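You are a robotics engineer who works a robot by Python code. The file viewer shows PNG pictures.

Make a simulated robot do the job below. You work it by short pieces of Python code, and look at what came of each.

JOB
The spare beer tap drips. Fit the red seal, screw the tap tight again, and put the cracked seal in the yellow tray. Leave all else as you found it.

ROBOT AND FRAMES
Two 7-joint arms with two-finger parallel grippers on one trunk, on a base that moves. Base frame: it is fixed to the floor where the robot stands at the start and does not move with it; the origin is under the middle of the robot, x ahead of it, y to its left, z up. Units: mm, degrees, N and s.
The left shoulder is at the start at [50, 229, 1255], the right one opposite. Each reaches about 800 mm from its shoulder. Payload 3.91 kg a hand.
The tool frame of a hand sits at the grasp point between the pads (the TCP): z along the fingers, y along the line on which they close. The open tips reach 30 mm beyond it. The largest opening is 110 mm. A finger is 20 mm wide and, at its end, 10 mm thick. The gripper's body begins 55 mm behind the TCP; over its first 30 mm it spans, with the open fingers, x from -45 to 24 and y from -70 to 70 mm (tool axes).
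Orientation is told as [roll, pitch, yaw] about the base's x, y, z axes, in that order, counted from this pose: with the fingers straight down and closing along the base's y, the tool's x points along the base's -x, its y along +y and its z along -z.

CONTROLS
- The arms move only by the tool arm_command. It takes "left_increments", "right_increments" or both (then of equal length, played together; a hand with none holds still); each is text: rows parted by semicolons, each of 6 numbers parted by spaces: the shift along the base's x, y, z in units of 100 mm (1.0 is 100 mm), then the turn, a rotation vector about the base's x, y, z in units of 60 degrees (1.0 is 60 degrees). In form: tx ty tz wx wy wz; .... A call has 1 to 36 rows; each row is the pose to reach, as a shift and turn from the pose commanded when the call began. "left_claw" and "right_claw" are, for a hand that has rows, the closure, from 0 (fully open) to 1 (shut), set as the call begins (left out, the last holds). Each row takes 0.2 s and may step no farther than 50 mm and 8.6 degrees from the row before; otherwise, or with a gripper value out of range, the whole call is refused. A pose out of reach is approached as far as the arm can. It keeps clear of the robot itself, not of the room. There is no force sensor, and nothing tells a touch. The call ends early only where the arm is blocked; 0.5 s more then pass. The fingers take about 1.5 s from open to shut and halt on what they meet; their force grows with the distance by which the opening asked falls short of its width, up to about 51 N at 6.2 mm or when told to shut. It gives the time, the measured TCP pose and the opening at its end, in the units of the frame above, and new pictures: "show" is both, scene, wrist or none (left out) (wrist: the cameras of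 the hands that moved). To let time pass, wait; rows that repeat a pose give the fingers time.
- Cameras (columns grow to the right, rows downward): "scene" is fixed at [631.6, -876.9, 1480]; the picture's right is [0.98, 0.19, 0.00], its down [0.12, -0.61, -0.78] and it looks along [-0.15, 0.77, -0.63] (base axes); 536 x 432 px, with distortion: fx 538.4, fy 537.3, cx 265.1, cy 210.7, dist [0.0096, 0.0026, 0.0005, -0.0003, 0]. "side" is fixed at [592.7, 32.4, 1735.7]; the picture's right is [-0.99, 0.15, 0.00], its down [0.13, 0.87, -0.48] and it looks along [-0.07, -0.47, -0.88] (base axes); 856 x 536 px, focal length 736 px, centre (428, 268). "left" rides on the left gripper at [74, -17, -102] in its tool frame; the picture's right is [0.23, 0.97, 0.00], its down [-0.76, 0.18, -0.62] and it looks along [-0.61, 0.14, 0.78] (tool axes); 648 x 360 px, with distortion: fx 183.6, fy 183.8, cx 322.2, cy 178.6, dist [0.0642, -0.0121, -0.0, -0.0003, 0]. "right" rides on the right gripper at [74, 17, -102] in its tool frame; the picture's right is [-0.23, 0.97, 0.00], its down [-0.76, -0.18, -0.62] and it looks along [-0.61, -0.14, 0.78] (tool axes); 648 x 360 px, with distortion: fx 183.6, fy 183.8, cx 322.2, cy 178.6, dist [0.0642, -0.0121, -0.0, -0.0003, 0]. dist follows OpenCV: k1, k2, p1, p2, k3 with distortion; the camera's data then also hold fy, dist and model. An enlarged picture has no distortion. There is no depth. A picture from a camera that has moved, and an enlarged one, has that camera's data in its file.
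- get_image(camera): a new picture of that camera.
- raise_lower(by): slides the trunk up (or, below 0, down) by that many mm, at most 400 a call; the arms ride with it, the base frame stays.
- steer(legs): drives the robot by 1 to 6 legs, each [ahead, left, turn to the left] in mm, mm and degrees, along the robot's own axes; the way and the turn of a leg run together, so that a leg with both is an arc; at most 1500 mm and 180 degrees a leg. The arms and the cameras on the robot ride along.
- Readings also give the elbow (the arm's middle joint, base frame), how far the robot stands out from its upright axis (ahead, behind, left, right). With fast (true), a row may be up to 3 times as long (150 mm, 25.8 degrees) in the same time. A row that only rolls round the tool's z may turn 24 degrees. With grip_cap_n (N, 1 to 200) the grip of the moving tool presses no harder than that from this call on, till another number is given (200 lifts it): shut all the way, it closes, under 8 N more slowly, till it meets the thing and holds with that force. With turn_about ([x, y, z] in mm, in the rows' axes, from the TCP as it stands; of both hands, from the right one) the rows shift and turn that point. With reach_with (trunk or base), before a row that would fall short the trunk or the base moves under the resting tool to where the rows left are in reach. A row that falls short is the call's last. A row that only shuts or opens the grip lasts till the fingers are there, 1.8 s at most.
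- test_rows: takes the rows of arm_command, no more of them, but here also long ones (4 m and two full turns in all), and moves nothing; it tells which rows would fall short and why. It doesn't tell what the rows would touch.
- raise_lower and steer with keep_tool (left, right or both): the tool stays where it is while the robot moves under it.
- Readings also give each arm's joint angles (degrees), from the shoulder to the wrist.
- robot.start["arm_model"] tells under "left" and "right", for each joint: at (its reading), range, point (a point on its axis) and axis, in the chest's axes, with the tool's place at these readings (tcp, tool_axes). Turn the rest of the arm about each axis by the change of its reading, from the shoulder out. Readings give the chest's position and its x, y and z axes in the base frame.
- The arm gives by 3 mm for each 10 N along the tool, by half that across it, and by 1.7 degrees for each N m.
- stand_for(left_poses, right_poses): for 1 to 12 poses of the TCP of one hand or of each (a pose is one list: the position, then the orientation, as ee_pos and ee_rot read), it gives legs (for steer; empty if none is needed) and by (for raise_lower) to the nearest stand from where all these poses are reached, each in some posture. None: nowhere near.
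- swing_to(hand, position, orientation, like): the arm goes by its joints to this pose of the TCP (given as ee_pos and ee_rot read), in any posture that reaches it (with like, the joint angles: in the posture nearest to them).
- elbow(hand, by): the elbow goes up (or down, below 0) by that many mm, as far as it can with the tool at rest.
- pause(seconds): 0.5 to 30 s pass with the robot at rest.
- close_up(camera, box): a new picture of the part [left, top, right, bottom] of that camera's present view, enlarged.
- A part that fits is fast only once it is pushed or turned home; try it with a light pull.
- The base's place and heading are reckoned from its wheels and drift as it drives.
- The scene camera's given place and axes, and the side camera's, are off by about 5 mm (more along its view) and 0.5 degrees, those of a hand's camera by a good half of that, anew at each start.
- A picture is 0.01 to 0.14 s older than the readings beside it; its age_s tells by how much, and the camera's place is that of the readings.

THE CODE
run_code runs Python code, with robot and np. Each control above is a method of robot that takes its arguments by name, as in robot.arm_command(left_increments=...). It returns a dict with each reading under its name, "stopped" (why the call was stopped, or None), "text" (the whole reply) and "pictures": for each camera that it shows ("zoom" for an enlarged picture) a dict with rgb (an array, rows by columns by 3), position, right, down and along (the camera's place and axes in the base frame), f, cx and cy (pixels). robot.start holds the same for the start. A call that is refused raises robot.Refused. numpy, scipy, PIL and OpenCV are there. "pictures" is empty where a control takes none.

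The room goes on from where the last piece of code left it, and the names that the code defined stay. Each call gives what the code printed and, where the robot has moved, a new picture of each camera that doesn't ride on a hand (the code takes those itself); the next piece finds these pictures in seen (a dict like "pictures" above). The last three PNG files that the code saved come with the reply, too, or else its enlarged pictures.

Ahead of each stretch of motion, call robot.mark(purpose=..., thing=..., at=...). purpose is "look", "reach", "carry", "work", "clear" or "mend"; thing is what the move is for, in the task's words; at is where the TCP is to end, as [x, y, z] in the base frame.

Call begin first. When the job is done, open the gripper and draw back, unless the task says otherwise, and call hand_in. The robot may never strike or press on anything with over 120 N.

Request:
begin()

```text
The code runs in /workdir/runs/start0.
t: 0.0
left_ee_pos: [459.5, -13.1, 1142.7]
left_ee_rot: [0.1, 0.0, 0.0]
left_finger_gap: 110.2
left_joint angles: [104.5, 10.7, -95.0, 83.6, -75.7, 89.4, -107.8]
left_elbow: [349.2, 266.7, 1330.4]
right_ee_pos: [294.2, -387.1, 1124.0]
right_ee_rot: [0.1, 0.0, 0.1]
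right_finger_gap: 110.0
right_joint angles: [39.3, 101.1, -31.5, 129.5, -78.0, 91.0, -146.9]
right_elbow: [32.1, -537.3, 1303.3]
trunk travel left (down, up): [-475.0, 28.0]
robot x, y, heading: [1.4, -1.6, 0.1]
stands out: [504.0, 295.0, 326.0, 602.0]
chest position: [0.1, 1.0, 1254.4]
chest axes: [[1.0, 0.0, 0.0], [0.0, 1.0, 0.0], [0.0, 0.0, 1.0]]
at 0 s; pictures: scene, side
```

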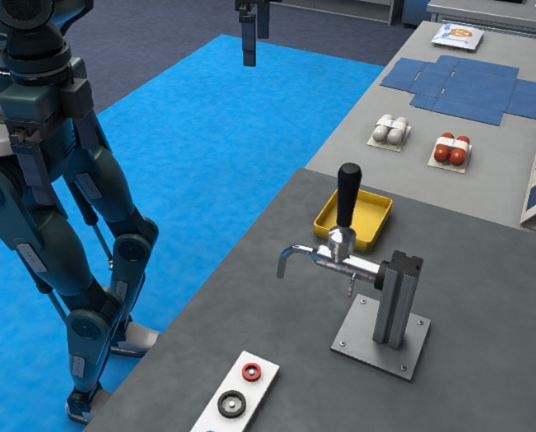

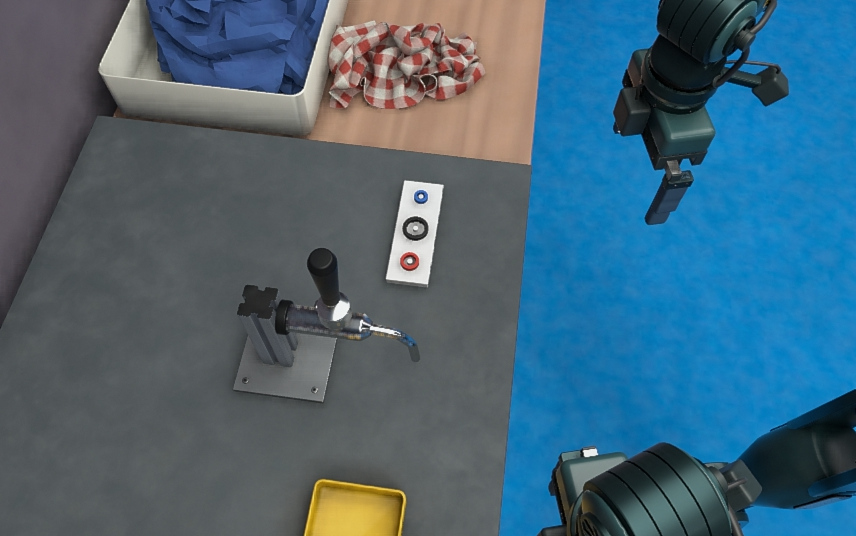

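```python
from PIL import Image
import cv2, json
def save(p, name):
    Image.fromarray(p['rgb']).save(name)
print(robot.start.keys())
print({k:v for k,v in robot.start.items() if k not in ('pictures','text')})
for k,p in robot.start['pictures'].items():
    print(k, {a:b for a,b in p.items() if a!='rgb'})
z1=robot.close_up(camera='scene', box=[265,150,445,330])['pictures']['zoom']; save(z1,'z1.png')
z2=robot.close_up(camera='side', box=[225,235,435,415])['pictures']['zoom']; save(z2,'z2.png')
z3=robot.close_up(camera='side', box=[360,170,480,300])['pictures']['zoom']; save(z3,'z3.png')
print({a:b for a,b in z1.items() if a!='rgb'}, z1['rgb'].shape)
```

```text
dict_keys(['stopped', 'text', 't', 'left_ee_pos', 'left_ee_rot', 'left_finger_gap', 'left_joint angles', 'left_elbow', 'right_ee_pos', 'right_ee_rot', 'right_finger_gap', 'right_joint angles', 'right_elbow', 'trunk travel left (down, up)', 'robot x, y, heading', 'stands out', 'chest position', 'chest axes', 'pictures', 'arm_model'])
{'stopped': None, 't': 0.0, 'left_ee_pos': [459.5, -13.1, 1142.7], 'left_ee_rot': [0.1, 0.0, 0.0], 'left_finger_gap': 110.2, 'left_joint angles': [104.5, 10.7, -95.0, 83.6, -75.7, 89.4, -107.8], 'left_elbow': [349.2, 266.7, 1330.4], 'right_ee_pos': [294.2, -387.1, 1124.0], 'right_ee_rot': [0.1, 0.0, 0.1], 'right_finger_gap': 110.0, 'right_joint angles': [39.3, 101.1, -31.5, 129.5, -78.0, 91.0, -146.9], 'right_elbow': [32.1, -537.3, 1303.3], 'trunk travel left (down, up)': [-475.0, 28.0], 'robot x, y, heading': [1.4, -1.6, 0.1], 'stands out': [504.0, 295.0, 326.0, 602.0], 'chest position': [0.1, 1.0, 1254.4], 'chest axes': [[1.0, 0.0, 0.0], [0.0, 1.0, 0.0], [0.0, 0.0, 1.0]], 'arm_model': {'left': {'at': [104.46, 10.7, -94.96, 83.59, -75.68, 89.45, -107.83], 'range': [[-66.0, 170.0], [-23.0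, 147.0], [-147.0, 147.0], [2.0, 144.0], [-164.0, 164.0], [-115.0, 115.0], [-172.0, 172.0]], 'point': [[50.0, 164.6, 0.0], [50.0, 229.0, 0.0], [138.5, 246.3, 22.8], [349.0, 267.0, 75.3], [396.8, 181.5, 79.3], [459.1, -12.8, 77.3], [459.2, -12.7, 22.3]], 'axis': [[0.0, -1.0, 0.0], [-0.2498, 0.0, 0.9683], [-0.9515, -0.1857, -0.2454], [0.2333, 0.085, -0.9687], [-0.3057, 0.9521, 0.0099], [0.9521, 0.3057, 0.0008], [-0.0007, -0.0005, 1.0]], 'slides': [False, False, False, False, False, False, False], 'tcp': [459.3, -12.7, -112.7], 'tool_axes': [[-1.0, 0.0005, -0.0007], [0.0005, 1.0, 0.0005], [0.0007, 0.0005, -1.0]]}, 'right': {'at': [39.34, 101.11, -31.46, 129.49, -78.05, 90.96, -146.87], 'range': [[-66.0, 170.0], [-23.0, 147.0], [-147.0, 147.0], [2.0, 144.0], [-164.0, 164.0], [-115.0, 115.0], [-172.0, 172.0]], 'point': [[50.0, -164.6, 0.0], [50.0, -229.0, 0.0], [38.6, -320.3, 13.9], [31.8, -535.2, 49.1], [122.8, -499.2, 54.8], [293.7, -387.7, 58.3], [293.7, -387.7, 3.3]], 'axis': [[0.0, -1.0, 0.0], [-0.7734, 0.0, -0.6339], [-0.1221, -0.9813, 0.149], [-0.127, 0.1643, 0.9782], [0.8373, 0.5465, 0.0169], [-0.5466, 0.8374, 0.0001], [0.0, 0.0001, -1.0]], 'slides': [False, False, False, False, False, False, False], 'tcp': [293.7, -387.7, -131.7], 'tool_axes': [[-1.0, 0.0, 0.0], [0.0, 1.0, 0.0001], [0.0, 0.0001, -1.0]]}}}
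scene {'position': array([ 631.6, -876.9, 1480. ]), 'right': array([0.9818, 0.19  , 0.    ]), 'down': array([ 0.119 , -0.615 , -0.7795]), 'along': array([-0.1481,  0.7653, -0.6264]), 'f': 538.4, 'cx': 265.1, 'cy': 210.7, 'fy': 537.3, 'dist': array([ 0.0096,  0.0026,  0.0005, -0.0003,  0.    ]), 'model': 'radial', 'age_s': 0.054}
right {'position': array([ 220.1, -369.7, 1224.6]), 'right': array([ 0.2279,  0.9736, -0.    ]), 'down': array([ 0.7619, -0.1784,  0.6227]), 'along': array([ 0.6063, -0.142 , -0.7825]), 'f': 183.6, 'cx': 322.2, 'cy': 178.6, 'fy': 183.8, 'dist': array([ 0.0642, -0.0121, -0.    , -0.0003,  0.    ]), 'model': 'radial', 'age_s': 0.034}
left {'position': array([ 385.6,  -28.3, 1245.2]), 'right': array([-2.280e-01,  9.737e-01,  2.000e-04]), 'down': array([0.7607, 0.178 , 0.6242]), 'along': array([ 0.6077,  0.1425, -0.7813]), 'f': 183.6, 'cx': 322.2, 'cy': 178.6, 'fy': 183.8, 'dist': array([ 0.0642, -0.0121, -0.    , -0.0003,  0.    ]), 'model': 'radial', 'age_s': 0.028}
side {'position': array([ 592.7,   32.4, 1735.7]), 'right': array([-0.9888,  0.1491,  0.    ]), 'down': array([ 0.131 ,  0.8686, -0.478 ]), 'along': array([-0.0713, -0.4726, -0.8784]), 'f': 736.3, 'cx': 428.0, 'cy': 268.0, 'age_s': 0.07}
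{'position': array([ 631.6, -876.9, 1480. ]), 'right': array([0.9818, 0.19  , 0.    ]), 'down': array([ 0.119 , -0.615 , -0.7795]), 'along': array([-0.1481,  0.7653, -0.6264]), 'f': 1296.1, 'cx': 51.7, 'cy': 146.3, 'age_s': 0.054} (434, 536, 3)
at 0 s; pictures: z1.png, z2.png, z3.png
```

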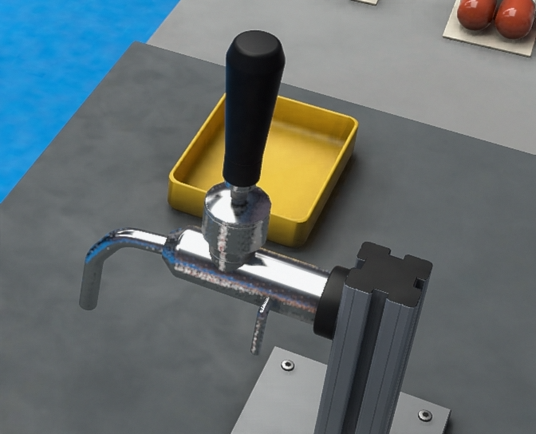

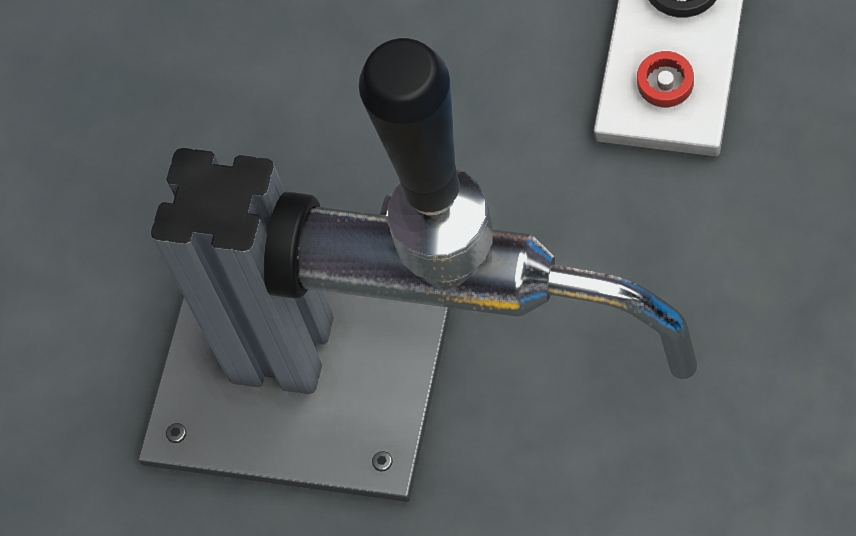

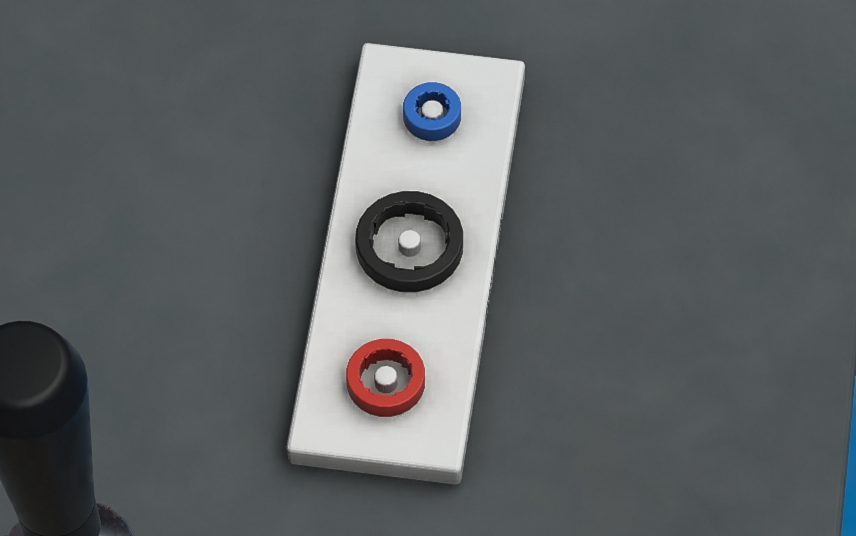

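```python
z1=robot.close_up(camera='scene', box=[298,205,388,295])['pictures']['zoom']; save(z1,'z1.png')
z2=robot.close_up(camera='side', box=[275,265,415,355])['pictures']['zoom']; save(z2,'z2.png')
z3=robot.close_up(camera='scene', box=[190,340,300,432])['pictures']['zoom']; save(z3,'z3.png')
for z in (z1,z2,z3): print({a:b for a,b in z.items() if a!='rgb'}, z['rgb'].shape)
```

```text
{'position': array([ 631.6, -876.9, 1480. ]), 'right': array([0.9818, 0.19  , 0.    ]), 'down': array([ 0.119 , -0.615 , -0.7795]), 'along': array([-0.1481,  0.7653, -0.6264]), 'f': 2589.9, 'cx': -106.8, 'cy': 27.6, 'age_s': 0.054} (434, 536, 3)
{'position': array([ 592.7,   32.4, 1735.7]), 'right': array([-0.9888,  0.1491,  0.    ]), 'down': array([ 0.131 ,  0.8686, -0.478 ]), 'along': array([-0.0713, -0.4726, -0.8784]), 'f': 4385.2, 'cx': 922.3, 'cy': 17.9, 'age_s': 0.07} (536, 856, 3)
{'position': array([ 631.6, -876.9, 1480. ]), 'right': array([0.9818, 0.19  , 0.    ]), 'down': array([ 0.119 , -0.615 , -0.7795]), 'along': array([-0.1481,  0.7653, -0.6264]), 'f': 2543.5, 'cx': 362.6, 'cy': -611.3, 'age_s': 0.054} (434, 536, 3)
at 0 s; pictures: z1.png, z2.png, z3.png
```

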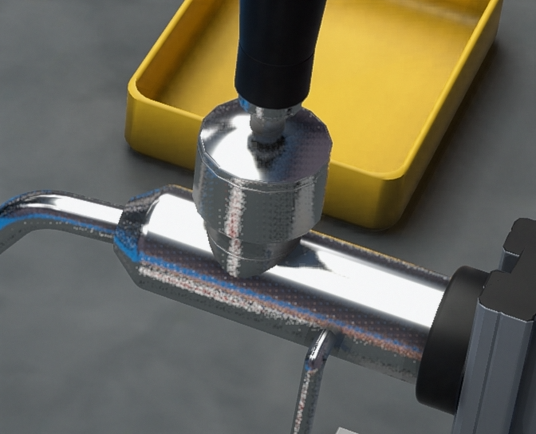

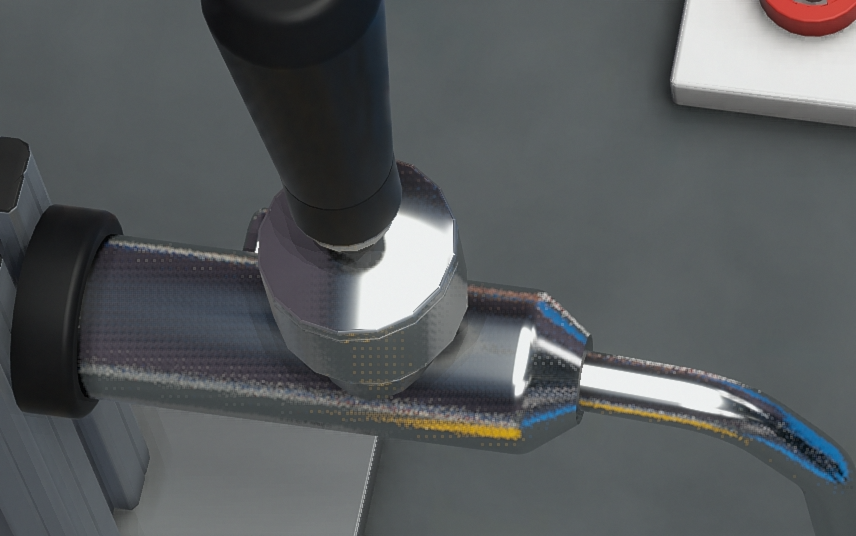

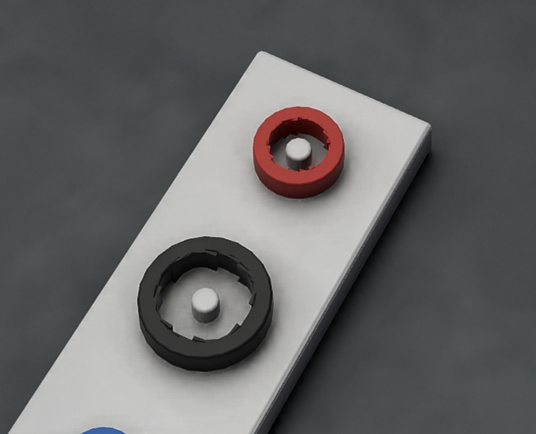

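```python
l=robot.get_image(camera='left')['pictures']['left']; save(l,'l.png')
r=robot.get_image(camera='right')['pictures']['right']; save(r,'r.png')
```

```text
at 0 s; pictures: l.png, r.png
```

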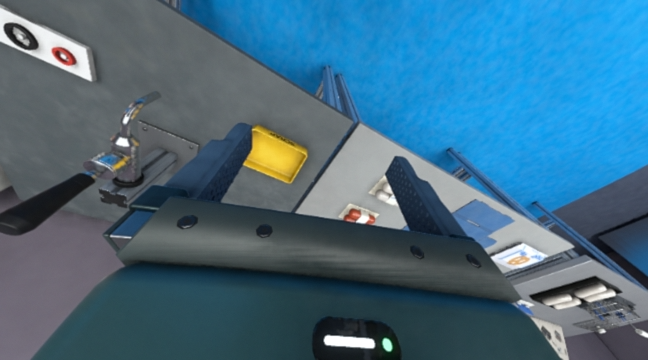

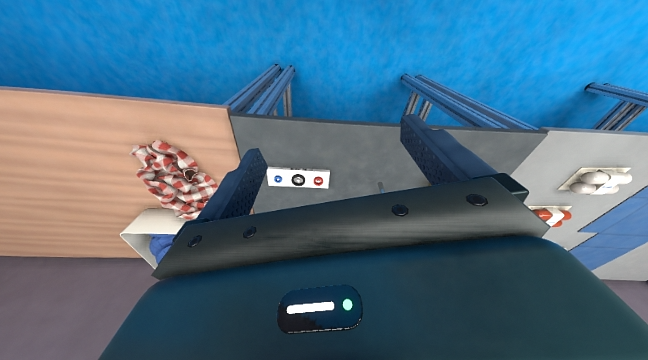

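```python
def ray(p,u,v):
    f=p['f']; fy=p.get('fy',f)
    if 'dist' in p and p['dist'] is not None:
        K=np.array([[f,0,p['cx']],[0,fy,p['cy']],[0,0,1.]])
        xy=cv2.undistortPointsIter(np.array([[[u,v]]],float),K,np.array(p['dist'],float),None,None,(3,100,1e-9))[0,0]
    else:
        xy=np.array([(u-p['cx'])/f,(v-p['cy'])/fy])
    d=np.array(p['along'])+xy[0]*np.array(p['right'])+xy[1]*np.array(p['down'])
    return np.array(p['position'],float), d/np.linalg.norm(d)
def proj(p,X):
    X=np.atleast_2d(np.array(X,float))-np.array(p['position'])
    c=np.stack([X@np.array(p['right']),X@np.array(p['down']),X@np.array(p['along'])],1)
    x=c[:,0]/c[:,2]; y=c[:,1]/c[:,2]
    f=p['f']; fy=p.get('fy',f)
    if 'dist' in p and p['dist'] is not None:
        k1,k2,p1,p2,k3=p['dist']; r2=x*x+y*y; k=1+k1*r2+k2*r2**2+k3*r2**3
        x,y=x*k+2*p1*x*y+p2*(r2+2*x*x), y*k+p1*(r2+2*y*y)+2*p2*x*y
    return np.stack([f*x+p['cx'],fy*y+p['cy']],1)
def tri(*obs):
    A=np.zeros((3,3)); b=np.zeros(3); rs=[]
    for p,u,v in obs:
        o,d=ray(p,u,v); M=np.eye(3)-np.outer(d,d); A+=M; b+=M@o; rs.append((o,M))
    X=np.linalg.solve(A,b)
    return X.round(1),[round(float(np.linalg.norm(M@(X-o))),1) for o,M in rs]
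def onz(p,u,v,z):
    o,d=ray(p,u,v); return (o+d*(z-o[2])/d[2]).round(1)
S0=robot.start['pictures']['scene']; D0=robot.start['pictures']['side']
A1=robot.close_up(camera='scene', box=[265,150,445,330])['pictures']['zoom']
A2=robot.close_up(camera='side', box=[225,235,435,415])['pictures']['zoom']
A3=robot.close_up(camera='side', box=[360,170,480,300])['pictures']['zoom']
B1,B2,B3=z1,z2,z3
print('red pin top',tri((B3,299,148),(A3,386,376)))
print('black pin top',tri((B3,205,298),(A3,409,239)))
print('board corner near-left top',tri((B3,261,51),(A3,462,472)))
print('board corner',tri((B3,431,125),(A3,288,451)))
print('handle top',tri((A1,257,43),(A2,402,68)))
print('spout end',tri((A1,88,304),(A2,684,371)))
print('post top ctr',tri((A1,389,274),(A2,214,199)))
print('bonnet top ctr',tri((B1,266,142),(B2,357,247)))
print('screw1',tri((A1,287,365),(A2,381,461)))
print('screw2',tri((A1,425,415),(A2,176,433)))
```

```text
red pin top (array([ 538. , -456.8,  854.6]), [6.2, 6.2])
black pin top (array([ 523. , -508.3,  855.1]), [6.2, 6.2])
board corner near-left top (array([ 518.3, -421.2,  847.5]), [5.8, 5.8])
board corner (array([ 573.3, -437.1,  847.7]), [6.4, 6.4])
handle top (array([ 636.5, -328.6, 1114.1]), [6.3, 6.3])
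spout end (array([ 550.7, -301.7,  883.8]), [6.8, 6.8])
post top ctr (array([ 720.7, -352.7,  992.4]), [6.4, 6.4])
bonnet top ctr (array([ 637. , -328. , 1006.7]), [6.5, 6.5])
screw1 (array([ 681. , -294.4,  846.6]), [7.4, 7.4])
screw2 (array([ 766.8, -319.3,  846.9]), [7.0, 7.0])
at 0 s; pictures: 010_zoom.png, 011_zoom.png, 012_zoom.png
```

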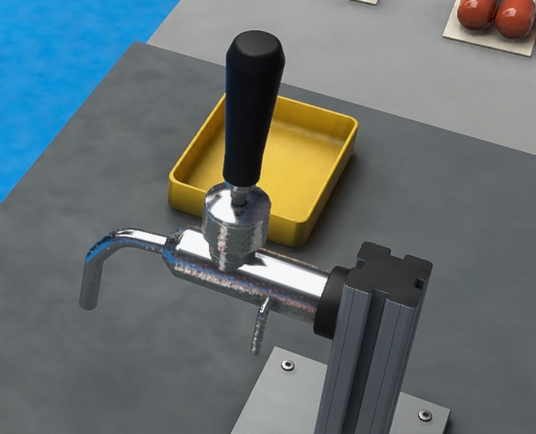

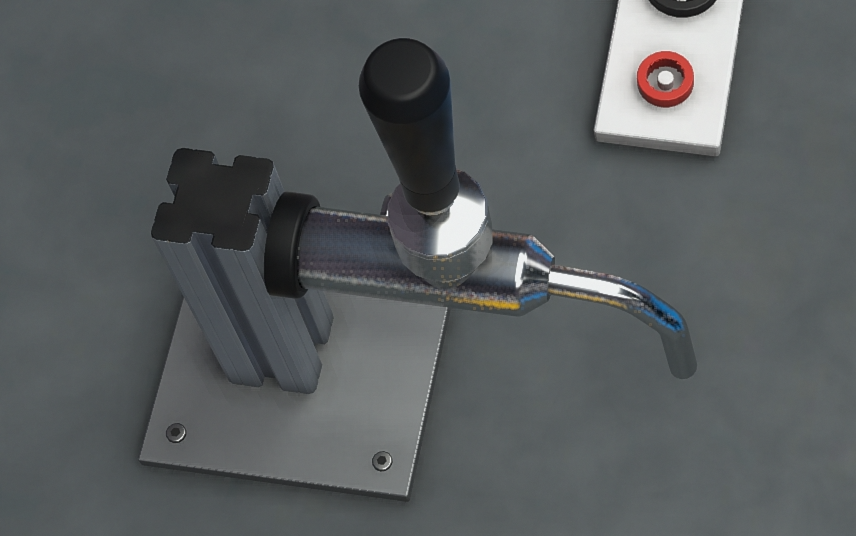

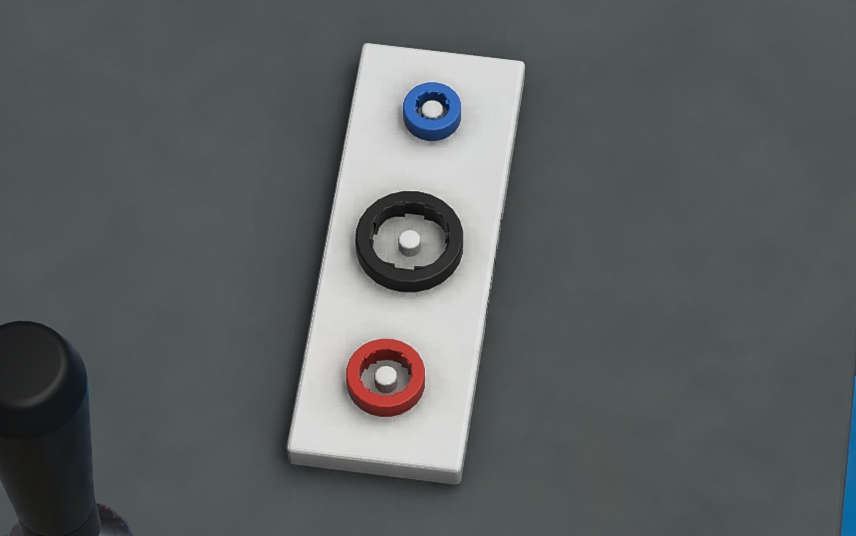

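```python
C1=robot.close_up(camera='scene', box=[210,0,300,75])['pictures']['zoom']; save(C1,'z1.png')
C2=robot.close_up(camera='side', box=[600,140,740,235])['pictures']['zoom']; save(C2,'z2.png')
C3=robot.close_up(camera='scene', box=[0,90,150,220])['pictures']['zoom']; save(C3,'z3.png')
from scipy.spatial.transform import Rotation as Rot
R0=np.diag([-1.,1,-1])
def Rtool(rpy): return Rot.from_euler('xyz',rpy,degrees=True).as_matrix()@R0
def tips(pos,rpy,gap):
    R=Rtool(rpy); out={}
    for s in (1,-1):
        for sx in (1,-1):
            for w in (0,10):
                out[(s,sx,w)]=np.array(pos)+R@np.array([10*sx,s*(gap/2+w),30])
    return out
st=robot.start
for nm,C,h in (('C1',C1,'left'),('C2',C2,'right'),('C3',C3,'right')):
    print(nm)
    for k,v in tips(st[h+'_ee_pos'],st[h+'_ee_rot'],st[h+'_finger_gap']).items(): print(k,v.round(1),proj(C,v).round(0))
```

```text
C1
(1, 1, 0) [ 449.5   42.1 1112.8] [[313. 245.]]
(1, 1, 10) [ 449.5   52.1 1112.8] [[319. 233.]]
(1, -1, 0) [ 469.5   42.1 1112.8] [[377. 250.]]
(1, -1, 10) [ 469.5   52.1 1112.8] [[382. 238.]]
(-1, 1, 0) [ 449.5  -68.1 1112.6] [[237. 393.]]
(-1, 1, 10) [ 449.5  -78.1 1112.6] [[229. 408.]]
(-1, -1, 0) [ 469.5  -68.1 1112.6] [[307. 399.]]
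(-1, -1, 10) [ 469.5  -78.1 1112.6] [[300. 414.]]
C2
(1, 1, 0) [ 284.1 -332.1 1094.1] [[437. 446.]]
(1, 1, 10) [ 284.1 -322.1 1094.1] [[454. 493.]]
(1, -1, 0) [ 304.1 -332.  1094.1] [[331. 460.]]
(1, -1, 10) [ 304.1 -322.  1094.1] [[348. 507.]]
(-1, 1, 0) [ 284.3 -442.1 1093.9] [[264. -25.]]
(-1, 1, 10) [ 284.3 -452.1 1093.9] [[249. -65.]]
(-1, -1, 0) [ 304.3 -442.  1093.9] [[164. -13.]]
(-1, -1, 10) [ 304.3 -452.  1093.9] [[150. -53.]]
C3
(1, 1, 0) [ 284.1 -332.1 1094.1] [[299. 212.]]
(1, 1, 10) [ 284.1 -322.1 1094.1] [[311. 198.]]
(1, -1, 0) [ 304.1 -332.  1094.1] [[347. 217.]]
(1, -1, 10) [ 304.1 -322.  1094.1] [[357. 203.]]
(-1, 1, 0) [ 284.3 -442.1 1093.9] [[159. 380.]]
(-1, 1, 10) [ 284.3 -452.1 1093.9] [[145. 398.]]
(-1, -1, 0) [ 304.3 -442.  1093.9] [[213. 387.]]
(-1, -1, 10) [ 304.3 -452.  1093.9] [[199. 405.]]
at 0 s; pictures: z1.png, z2.png, z3.png
```

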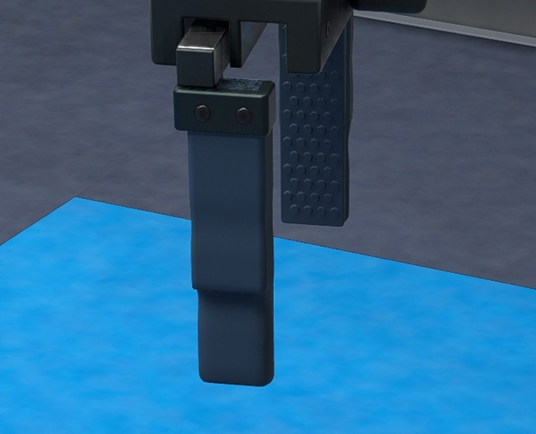

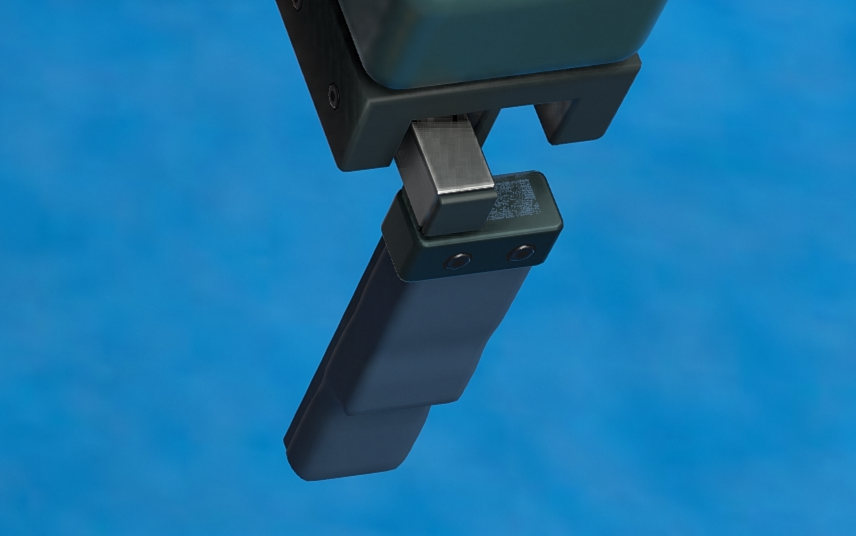

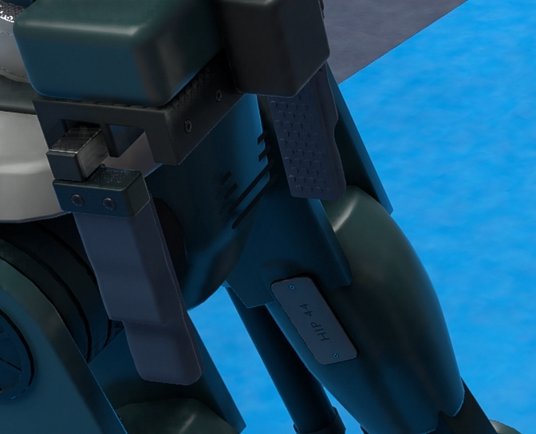

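```python
L1=robot.close_up(camera='left', box=[0,0,110,90])['pictures']['zoom']; save(L1,'z1.png')
L2=robot.close_up(camera='left', box=[0,85,210,245])['pictures']['zoom']; save(L2,'z2.png')
R1=robot.close_up(camera='right', box=[235,140,395,210])['pictures']['zoom']; save(R1,'z3.png')
for z in (L1,L2,R1): print({a:b for a,b in z.items() if a!='rgb'}, z['rgb'].shape)
```

```text
{'position': array([ 385.6,  -28.3, 1245.2]), 'right': array([-2.280e-01,  9.737e-01,  2.000e-04]), 'down': array([0.7607, 0.178 , 0.6242]), 'along': array([ 0.6077,  0.1425, -0.7813]), 'f': 785.6, 'cx': 1347.6, 'cy': 707.8, 'age_s': 0.028} (359, 648, 3)
{'position': array([ 385.6,  -28.3, 1245.2]), 'right': array([-2.280e-01,  9.737e-01,  2.000e-04]), 'down': array([0.7607, 0.178 , 0.6242]), 'along': array([ 0.6077,  0.1425, -0.7813]), 'f': 425.9, 'cx': 730.4, 'cy': 209.6, 'age_s': 0.028} (359, 648, 3)
{'position': array([ 220.1, -369.7, 1224.6]), 'right': array([ 0.2279,  0.9736, -0.    ]), 'down': array([ 0.7619, -0.1784,  0.6227]), 'along': array([ 0.6063, -0.142 , -0.7825]), 'f': 752.5, 'cx': 352.4, 'cy': 194.1, 'age_s': 0.034} (359, 648, 3)
at 0 s; pictures: z1.png, z2.png, z3.png
```

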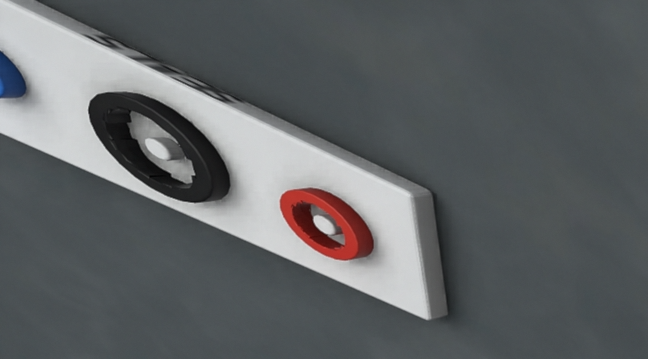

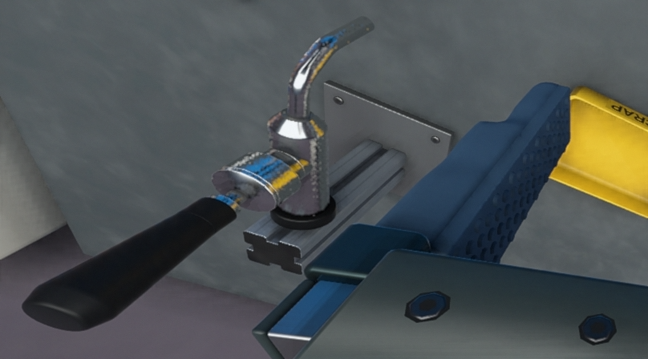

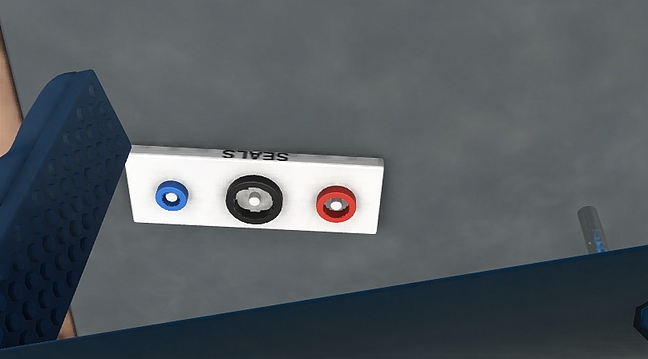

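```python
L3=robot.close_up(camera='left', box=[210,105,430,225])['pictures']['zoom']; save(L3,'z1.png')
R2=robot.close_up(camera='right', box=[220,100,440,220])['pictures']['zoom']; save(R2,'z2.png')
T1=robot.close_up(camera='side', box=[200,360,440,536])['pictures']['zoom']; save(T1,'z3.png')
for nm,C,h in (('L3',L3,'left'),('R2',R2,'right')):
    print(nm,C['f'])
    for k,v in tips(st[h+'_ee_pos'],st[h+'_ee_rot'],st[h+'_finger_gap']).items(): print(k,v.round(1),proj(C,v).round(0))
```

```text
L3 552.1
(1, 1, 0) [ 449.5   42.1 1112.8] [[525. 142.]]
(1, 1, 10) [ 449.5   52.1 1112.8] [[559. 149.]]
(1, -1, 0) [ 469.5   42.1 1112.8] [[496. 198.]]
(1, -1, 10) [ 469.5   52.1 1112.8] [[527. 205.]]
(-1, 1, 0) [ 449.5  -68.1 1112.6] [[114.  53.]]
(-1, 1, 10) [ 449.5  -78.1 1112.6] [[72. 44.]]
(-1, -1, 0) [ 469.5  -68.1 1112.6] [[115. 123.]]
(-1, -1, 10) [ 469.5  -78.1 1112.6] [[ 77. 115.]]
R2 552.3
(1, 1, 0) [ 284.1 -332.1 1094.1] [[510.  75.]]
(1, 1, 10) [ 284.1 -322.1 1094.1] [[552.  65.]]
(1, -1, 0) [ 304.1 -332.  1094.1] [[510. 145.]]
(1, -1, 10) [ 304.1 -322.  1094.1] [[549. 137.]]
(-1, 1, 0) [ 284.3 -442.1 1093.9] [[ 98. 163.]]
(-1, 1, 10) [ 284.3 -452.1 1093.9] [[ 65. 170.]]
(-1, -1, 0) [ 304.3 -442.  1093.9] [[129. 220.]]
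(-1, -1, 10) [ 304.3 -452.  1093.9] [[ 97. 226.]]
at 0 s; pictures: z1.png, z2.png, z3.png
```

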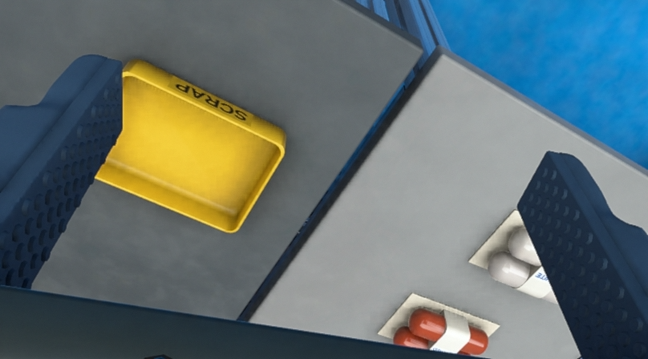

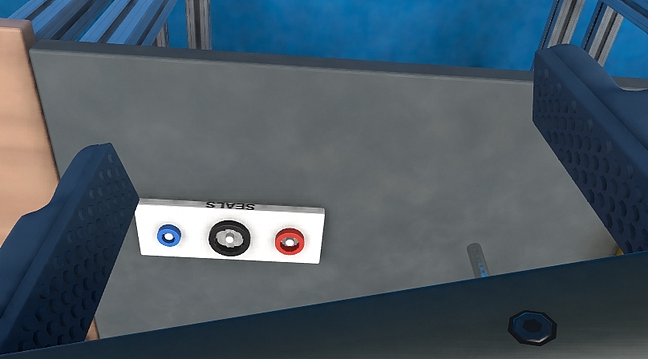

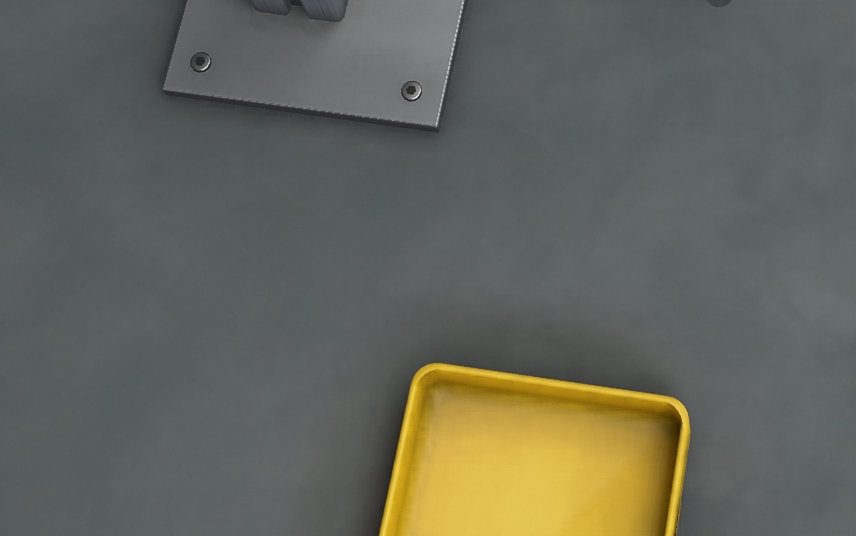

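```python
from scipy.optimize import least_squares
CAMS=['scene','side','left','right']
def corr(p,cam,x):
    i=CAMS.index(cam); d=x[6*i:6*i+3]; w=x[6*i+3:6*i+6]
    M=np.stack([p['right'],p['down'],p['along']],1)
    U,_,Vt=np.linalg.svd(M); M=U@Vt
    M2=M@Rot.from_rotvec(np.radians(w)).as_matrix()
    q={k:v for k,v in p.items()}
    q['position']=np.array(p['position'])+M@d; q['right'],q['down'],q['along']=M2.T
    return q
OBS=[]
def ob(name,*l):
    for cam,p,u,v,s in l: OBS.append((name,cam,p,u,v,s))
ob('redpin',('scene',B3,299,148,2),('side',A3,386,376,2),('left',L1,322,224,1.5),('right',R1,336,206,1.5))
ob('blackpin',('scene',B3,205,298,2),('side',A3,409,239,2),('left',L1,156,148,1.5),('right',R1,255,201,1.5))
ob('bluepin',('side',A3,432,109,2),('right',R1,171,197,1.5))
ob('bc1',('scene',B3,261,51,3),('side',A3,462,472,3),('left',L1,414,194,3),('right',R1,383,165,2))
ob('bc2',('scene',B3,431,125,3),('side',A3,288,451,3),('left',L1,428,320,3),('right',R1,377,234,2))
ob('screw1',('scene',A1,287,365,1.5),('side',A2,381,461,2),('left',L2,436,139,1.5))
ob('screw2',('scene',A1,425,415,1.5),('side',A2,176,433,2))
ob('screw3',('scene',S0,342,343,1),('left',L2,339,100,1.5))
ob('handletop',('scene',A1,257,43,2),('side',A2,402,68,3),('left',L2,52,317,4))
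ob('posttop',('scene',A1,389,274,2),('side',A2,214,199,2),('left',L2,273,254,2))
ob('spout',('scene',A1,88,304,3),('side',A2,684,371,4),('left',L2,367,24,3),('right',R1,587,210,3))
ob('bonnettop',('scene',B1,266,142,3),('side',B2,357,247,5))
ob('tcL',('scene',S0,303,168,1),('left',L3,423,50,2))
ob('tcR',('side',D0,530,165,1),('right',R2,30,48,2))
def tp(h,r,s,sx,w): return (np.array(r[h+'_ee_pos']),Rtool(r[h+'_ee_rot']),r[h+'_finger_gap'],s,sx,w)
KN=[('scene',C1,tp('left',st,1,1,0),281,222,3),('scene',C1,tp('left',st,1,-1,0),345,226,3),
    ('scene',C1,tp('left',st,-1,1,1),199,382,4),('scene',C1,tp('left',st,-1,-1,1),270,387,4),
    ('scene',C3,tp('right',st,1,1,0),291,197,3),('scene',C3,tp('right',st,1,-1,0),338,200,3),
    ('scene',C3,tp('right',st,-1,1,1),141,380,4),('scene',C3,tp('right',st,-1,-1,1),195,386,4),
    ('side',C2,tp('right',st,1,1,1),402,469,6),('side',C2,tp('right',st,1,-1,1),298,482,6),('side',C2,tp('right',st,1,-1,0),283,443,6),
    ('left',L3,tp('left',st,-1,1,0),122,60,4),('left',L3,tp('left',st,-1,-1,0),123,130,4),('left',L3,tp('left',st,1,1,0),548,151,4),('left',L3,tp('left',st,1,-1,0),518,207,4),
    ('right',R2,tp('right',st,1,1,0),536,48,4),('right',R2,tp('right',st,1,-1,0),533,122,4),('right',R2,tp('right',st,-1,1,0),110,143,4),('right',R2,tp('right',st,-1,-1,0),139,198,4)]
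def bundle(verbose=True):
    global XC,LM
    names=sorted(set(o[0] for o in OBS))
    X0=[tri(*[(o[2],o[3],o[4]) for o in OBS if o[0]==n])[0] for n in names]
    x0=np.concatenate([np.zeros(24),np.zeros(3),np.ravel(X0)])
    def res(x):
        r=[]
        for n,cam,p,u,v,s in OBS:
            i=names.index(n); r+=list((proj(corr(p,cam,x),x[27+3*i:30+3*i])[0]-[u,v])/s)
        for cam,p,(pos,R,g,s_,sx,w),u,v,s in KN:
            X=pos+R@np.array([10*sx,s_*(g/2+x[24]+w*(8+x[26])),30+x[25]])
            r+=list((proj(corr(p,cam,x),X)[0]-[u,v])/s)
        sig=np.array([5,5,8,.5,.5,.5]*2+[3,3,4,.3,.3,.3]*2+[1.5,1.5,2])
        return np.concatenate([r,x[:27]/sig])
    sol=least_squares(res,x0,loss='soft_l1',f_scale=1.5)
    XC=sol.x; LM={n:XC[27+3*i:30+3*i] for i,n in enumerate(names)}
    cov=np.linalg.inv(sol.jac.T@sol.jac); sd=np.sqrt(np.diag(cov))
    if verbose:
        for i,c in enumerate(CAMS): print(c,XC[6*i:6*i+6].round(2))
        print('tip',XC[24:27].round(2),'cost',sol.cost, 'n',len(sol.fun))
        for i,n in enumerate(names): print(n,LM[n].round(1),sd[27+3*i:30+3*i].round(1))
        rr=res(XC)
        for j,o in enumerate(OBS):
            if np.abs(rr[2*j:2*j+2]).max()>1.8: print('res',o[0],o[1],(rr[2*j:2*j+2]*o[5]).round(1))
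        k=2*len(OBS)
        for j,o in enumerate(KN):
            if np.abs(rr[k+2*j:k+2*j+2]).max()>1.5: print('resK',j,o[0],(rr[k+2*j:k+2*j+2]*o[5]).round(1))
bundle()
def cc(p,cam): return corr(p,cam,XC)
for uv in [(362,186),(393,201),(372,252),(314,227)]: print('tray',onz(cc(S0,'scene'),*uv,865))
print(tri((cc(A1,'scene'),170,180),(cc(T1,'side'),684,402)), tri((cc(A1,'scene'),303,223),(cc(T1,'side'),422,367)))
```

```text
scene [  1.72   4.14 -10.38  -0.34   0.33   0.47]
side [ 0.69  0.44 -6.21 -0.24  0.44  0.12]
left [-4.07 -2.61  3.17 -0.07 -0.06  0.25]
right [-4.51  5.14  1.21 -0.31  0.06 -0.12]
tip [ 0.86 -0.19  0.31] cost 13.39266826378591 n 147
bc1 [ 515.9 -421.8  830.3] [1.3 1.2 2.3]
bc2 [ 572.1 -438.9  831.4] [1.5 1.2 2.3]
blackpin [ 519.7 -510.9  838.1] [1.4 1.2 2.2]
bluepin [ 503.9 -564.1  837.5] [1.5 1.7 3. ]
bonnettop [ 638.7 -328.4  994.8] [1.3 1.3 2. ]
handletop [ 638.4 -329.2 1105.2] [1.3 1.3 1.9]
posttop [ 723.9 -354.8  979.8] [1.6 1.3 2.1]
redpin [ 535.7 -458.7  838.3] [1.3 1.1 2.2]
screw1 [ 683.6 -294.2  828.9] [1.6 1.3 2.4]
screw2 [ 771.2 -320.9  829.1] [1.9 1.6 2.6]
screw3 [ 656.4 -381.   829. ] [1.8 1.5 2.6]
spout [ 550.2 -301.   868.9] [1.5 1.4 2.5]
tcL [536.3  79.5 813.9] [2.5 2.6 4.2]
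tcR [ 325.8 -610.7  813.5] [1.7 3.3 5.3]
tray [666.5 -32.2 865. ]
tray [725.1 -69.4 865. ]
tray [ 690.8 -215.3  865. ]
tray [ 588.9 -169.1  865. ]
(array([ 587.6, -145.1,  849.9]), [0.0, 0.0]) (array([ 687.1, -174.3,  848.7]), [0.2, 0.2])
at 0 s; pictures: none, as the robot has not moved
```

```python
Sc=cc(S0,'scene')
def ony(p,u,v,y):
    o,d=ray(p,u,v); return (o+d*(y-o[1])/d[1]).round(1)
for y in (100,150): print('left knee',ony(Sc,158,232,y),'right knee',ony(Sc,110,335,-y))
print('left foot',onz(Sc,160,340,40),onz(Sc,112,345,20),'right foot',onz(Sc,68,410,20))
r=robot.stand_for(left_poses=[[638,-329,1078,0,0,0],[638,-329,1170,0,0,0]],right_poses=[[638,-329,1010,0,0,0],[645,-115,880,0,0,0],[536,-459,862,0,0,0]])
print(r['text'] if r else r)
print({k:v for k,v in r.items() if k!='text'})
```

```text
left knee [167.3 100.  553.9] right knee [  82.1 -100.   360.7]
left knee [143.6 150.  506.9] right knee [ 117.3 -150.   432. ]
left foot [ 93.4 134.7  40. ] [-63.  101.7  20. ] right foot [ -97.8 -141.    20. ]
legs: [[300.0, -225.0, 0.0], [0.0, 0.0, -15.0]]
by: -200.0
{'stopped': None, 'legs': [[300.0, -225.0, 0.0], [0.0, 0.0, -15.0]], 'by': -200.0, 'pictures': {}}
at 0 s; pictures: scene, side
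```

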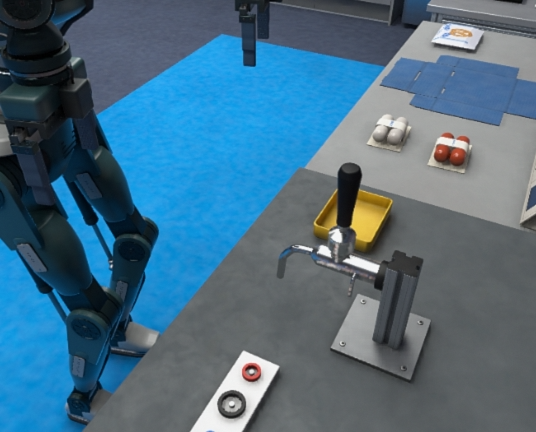

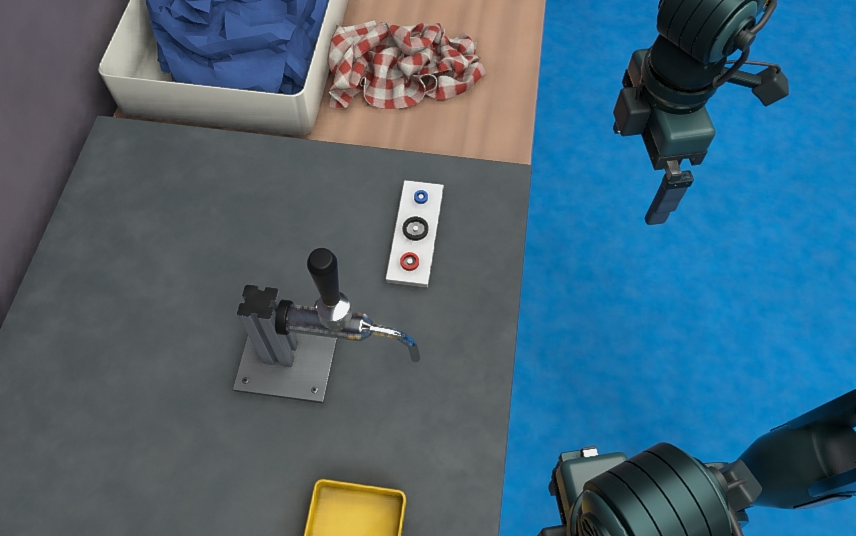

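```python
def Rz(a): return Rot.from_euler('z',a,degrees=True).as_matrix()
def fmt(rows): return '; '.join(' '.join('%.5f'%v for v in r) for r in rows)
def tr(hand,lst):
    p0=np.array(st[hand+'_ee_pos'])
    rows=[list((np.array(p[:3])-p0)/100)+[0,0,p[3]/60] for p in lst]
    r=robot.test_rows(**{hand+'_increments':fmt(rows)}); print(hand,r['text'])
    return r
base=np.array([195,-150,0]); hd=-17
def loc(p): return list(Rz(-hd)@(np.array(p)-base))
print(loc([638,-329,1078]),loc([645,-115,880]),loc([536,-459,862]))
tr('left',[loc([638,-329,1170])+[-30],loc([638,-329,1078])+[-30]]+[loc([638,-329,1078])+[a] for a in (60,150,240,290)]+[loc([638,-329,1150])+[290],[400,300,1150,290]])
tr('right',[loc([638,-329,1070])+[0],loc([638,-329,1005])+[0],loc([638,-329,1070])+[0],loc([645,-115,1000])+[0],loc([645,-115,865])+[0],loc([520,-250,1050])+[0],loc([536,-459,1000])+[0],loc([536,-459,862])+[0]])
```

```text
[np.float64(475.97754203699463), np.float64(-41.657886125210965), np.float64(1078.0)] [np.float64(420.10413051807024), np.float64(165.0379335839378), np.float64(880.0)] [np.float64(416.44277854272076), np.float64(-195.79941828212475), np.float64(862.0)]
left every row is in reach
right right hand would fall short: row 1, 2, 3, 4, 5, 6, 7 (row 1: the arm would meet the other arm; short by 74.0 mm and 0.0 degrees; another posture of the arm reaches the last pose; with reach_with the robot looks for a place from which the rows are in reach)
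at 0 s; pictures: scene, side
```

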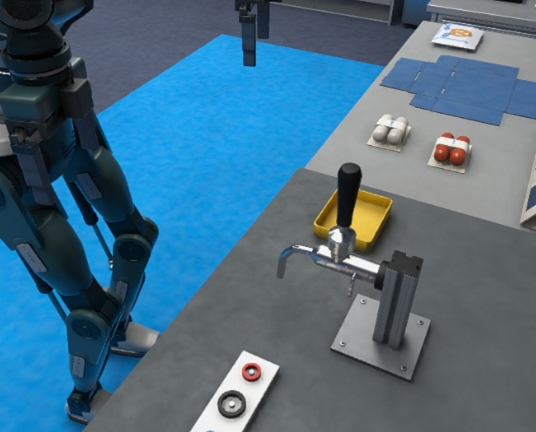

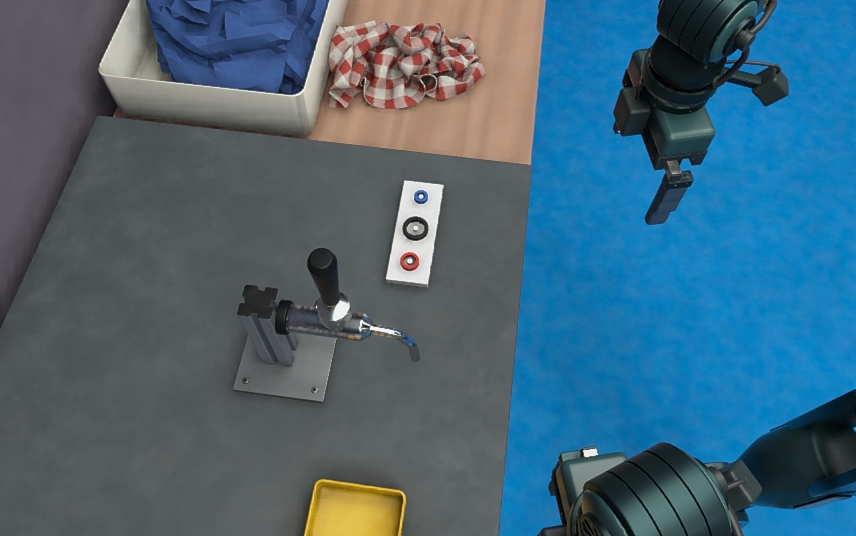

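```python
def tr2(L,Rr):
    kw={}
    for hand,lst in (('left',L),('right',Rr)):
        p0=np.array(st[hand+'_ee_pos'])
        kw[hand+'_increments']=fmt([list((np.array(p[:3])-p0)/100)+[0,0,p[3]/60] for p in lst])
    r=robot.test_rows(**kw); print(r['text'])
for yaw in (0,30):
  for park in ([380,400,1120,0],[330,380,1120,0]):
    Rr=[[294,-387,1124,0],loc([638,-329,1070])+[yaw],loc([638,-329,1005])+[yaw],loc([638,-329,1070])+[yaw],loc([645,-115,1000])+[yaw],loc([645,-115,865])+[yaw],loc([580,-200,1050])+[yaw],loc([536,-459,1030])+[yaw],loc([536,-459,862])+[yaw]]
    tr2([park]*len(Rr),Rr)
```

```text
every row is in reach
every row is in reach
every row is in reach
every row is in reach
at 0 s; pictures: scene, side
```

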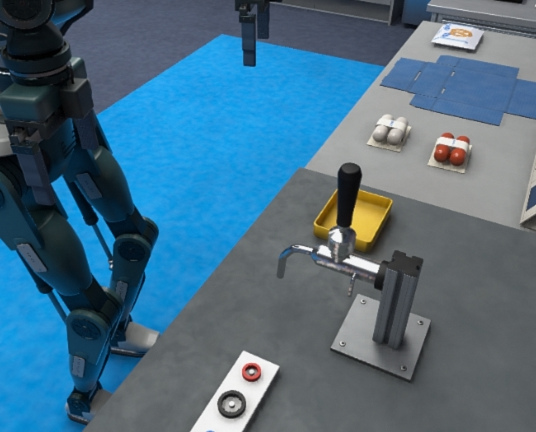

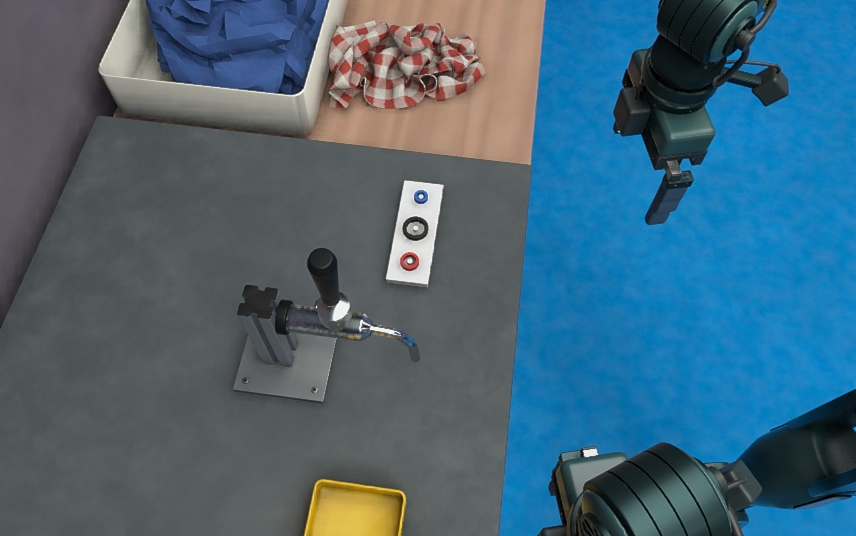

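```python
CMD={}; LAST=st
def sync(r,hand,level=True):
    rot=r[hand+'_ee_rot']
    CMD[hand]=np.array(list(r[hand+'_ee_pos'])+[rot[2]],float)
sync(st,'left'); sync(st,'right')
def info(r):
    print('t',r.get('t'),'stopped',r['stopped'])
    for h in ('left','right'):
        print(h,r[h+'_ee_pos'],r[h+'_ee_rot'],'gap',r[h+'_finger_gap'],'q',r[h+'_joint angles'],'cmd',CMD[h].round(1))
def path(start,wps,step=40,astep=8,ease=True,nmin=2):
    # wps: [x,y,z,yaw]; polyline sampled with eased ends
    P=np.array([start]+[list(w) for w in wps],float)
    seg=np.maximum(np.linalg.norm(np.diff(P[:,:3],axis=0),axis=1)/step,np.abs(np.diff(P[:,3]))/astep)
    seg=np.maximum(seg,1e-6); s=np.concatenate([[0],np.cumsum(seg)]); L=s[-1]
    if ease:
        n=max(nmin,int(np.ceil(L+1.2)))
        w=np.ones(n)
        if n>=3: w[0]=0.5; w[-1]=0.35
        t=np.cumsum(w)/w.sum()*L
    else:
        n=max(nmin,int(np.ceil(L))); t=np.arange(1,n+1)/n*L
    return np.stack([np.interp(t,s,P[:,k]) for k in range(4)],1)
def play(left=None,right=None,test=False,**kw):
    global LAST
    n=max(len(a) for a in (left,right) if a is not None); args={}
    for h,a in (('left',left),('right',right)):
        if a is None: continue
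        a=np.array(a,float); a=np.vstack([a]+[a[-1:]]*(n-len(a))); d=a-CMD[h]
        args[h+'_increments']=fmt([list(x[:3]/100)+[0,0,x[3]/60] for x in d])
    if test:
        r=robot.test_rows(**args); print(n,'rows:',r['text']); return r
    r=robot.arm_command(**args,**kw)
    for h,a in (('left',left),('right',right)):
        if a is not None: CMD[h]=np.array(a[-1],float)
    LAST=r; info(r)
    if r['stopped']: print(r['text'])
    return r
def claw(gap): return float(np.clip(1-gap/110,0,1))
robot.mark(purpose='reach',thing='tap handle',at=[638,-329,1078])
c=CMD['left']
r=play(left=path(c,[[c[0],c[1],1178,-52]]),left_claw=claw(70))
r=robot.steer(legs=[[215,-120,-17]])
print(r['text'])
LAST=r
```

```text
t 1.9 stopped None
left [459.6, -12.6, 1177.4] [-0.2, -0.2, -52.3] gap 69.8 q [104.2, 10.5, -88.5, 81.5, -76.6, 95.8, -160.3] cmd [ 459.5  -13.1 1178.   -52. ]
right [294.1, -387.1, 1124.0] [0.1, 0.0, 0.1] gap 110.0 q [39.3, 101.1, -31.5, 129.5, -78.0, 91.0, -146.9] cmd [ 2.942e+02 -3.871e+02  1.124e+03  1.000e-01]
t: 4.2
left_ee_pos: [625.5, -295.0, 1176.9]
left_ee_rot: [-0.2, -0.2, -69.5]
left_finger_gap: 69.8
left_joint angles: [104.3, 10.4, -88.6, 81.5, -76.5, 95.8, -160.2]
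left_elbow: [603.8, 2.3, 1331.5]
right_ee_pos: [353.2, -604.9, 1123.7]
right_ee_rot: [0.0, 0.0, -17.4]
right_finger_gap: 110.0
right_joint angles: [39.3, 101.1, -31.5, 129.5, -78.0, 91.0, -146.9]
right_elbow: [59.5, -667.3, 1304.4]
trunk travel left (down, up): [-475.0, 28.0]
robot x, y, heading: [190.2, -150.1, -17.5]
stands out: [518.0, 295.0, 323.0, 602.0]
chest position: [188.8, -147.6, 1254.6]
chest axes: [[0.954, -0.2997, 0.0003], [0.2997, 0.954, -0.0002], [-0.0003, 0.0003, 1.0]]
at 4 s; pictures: scene, side
```

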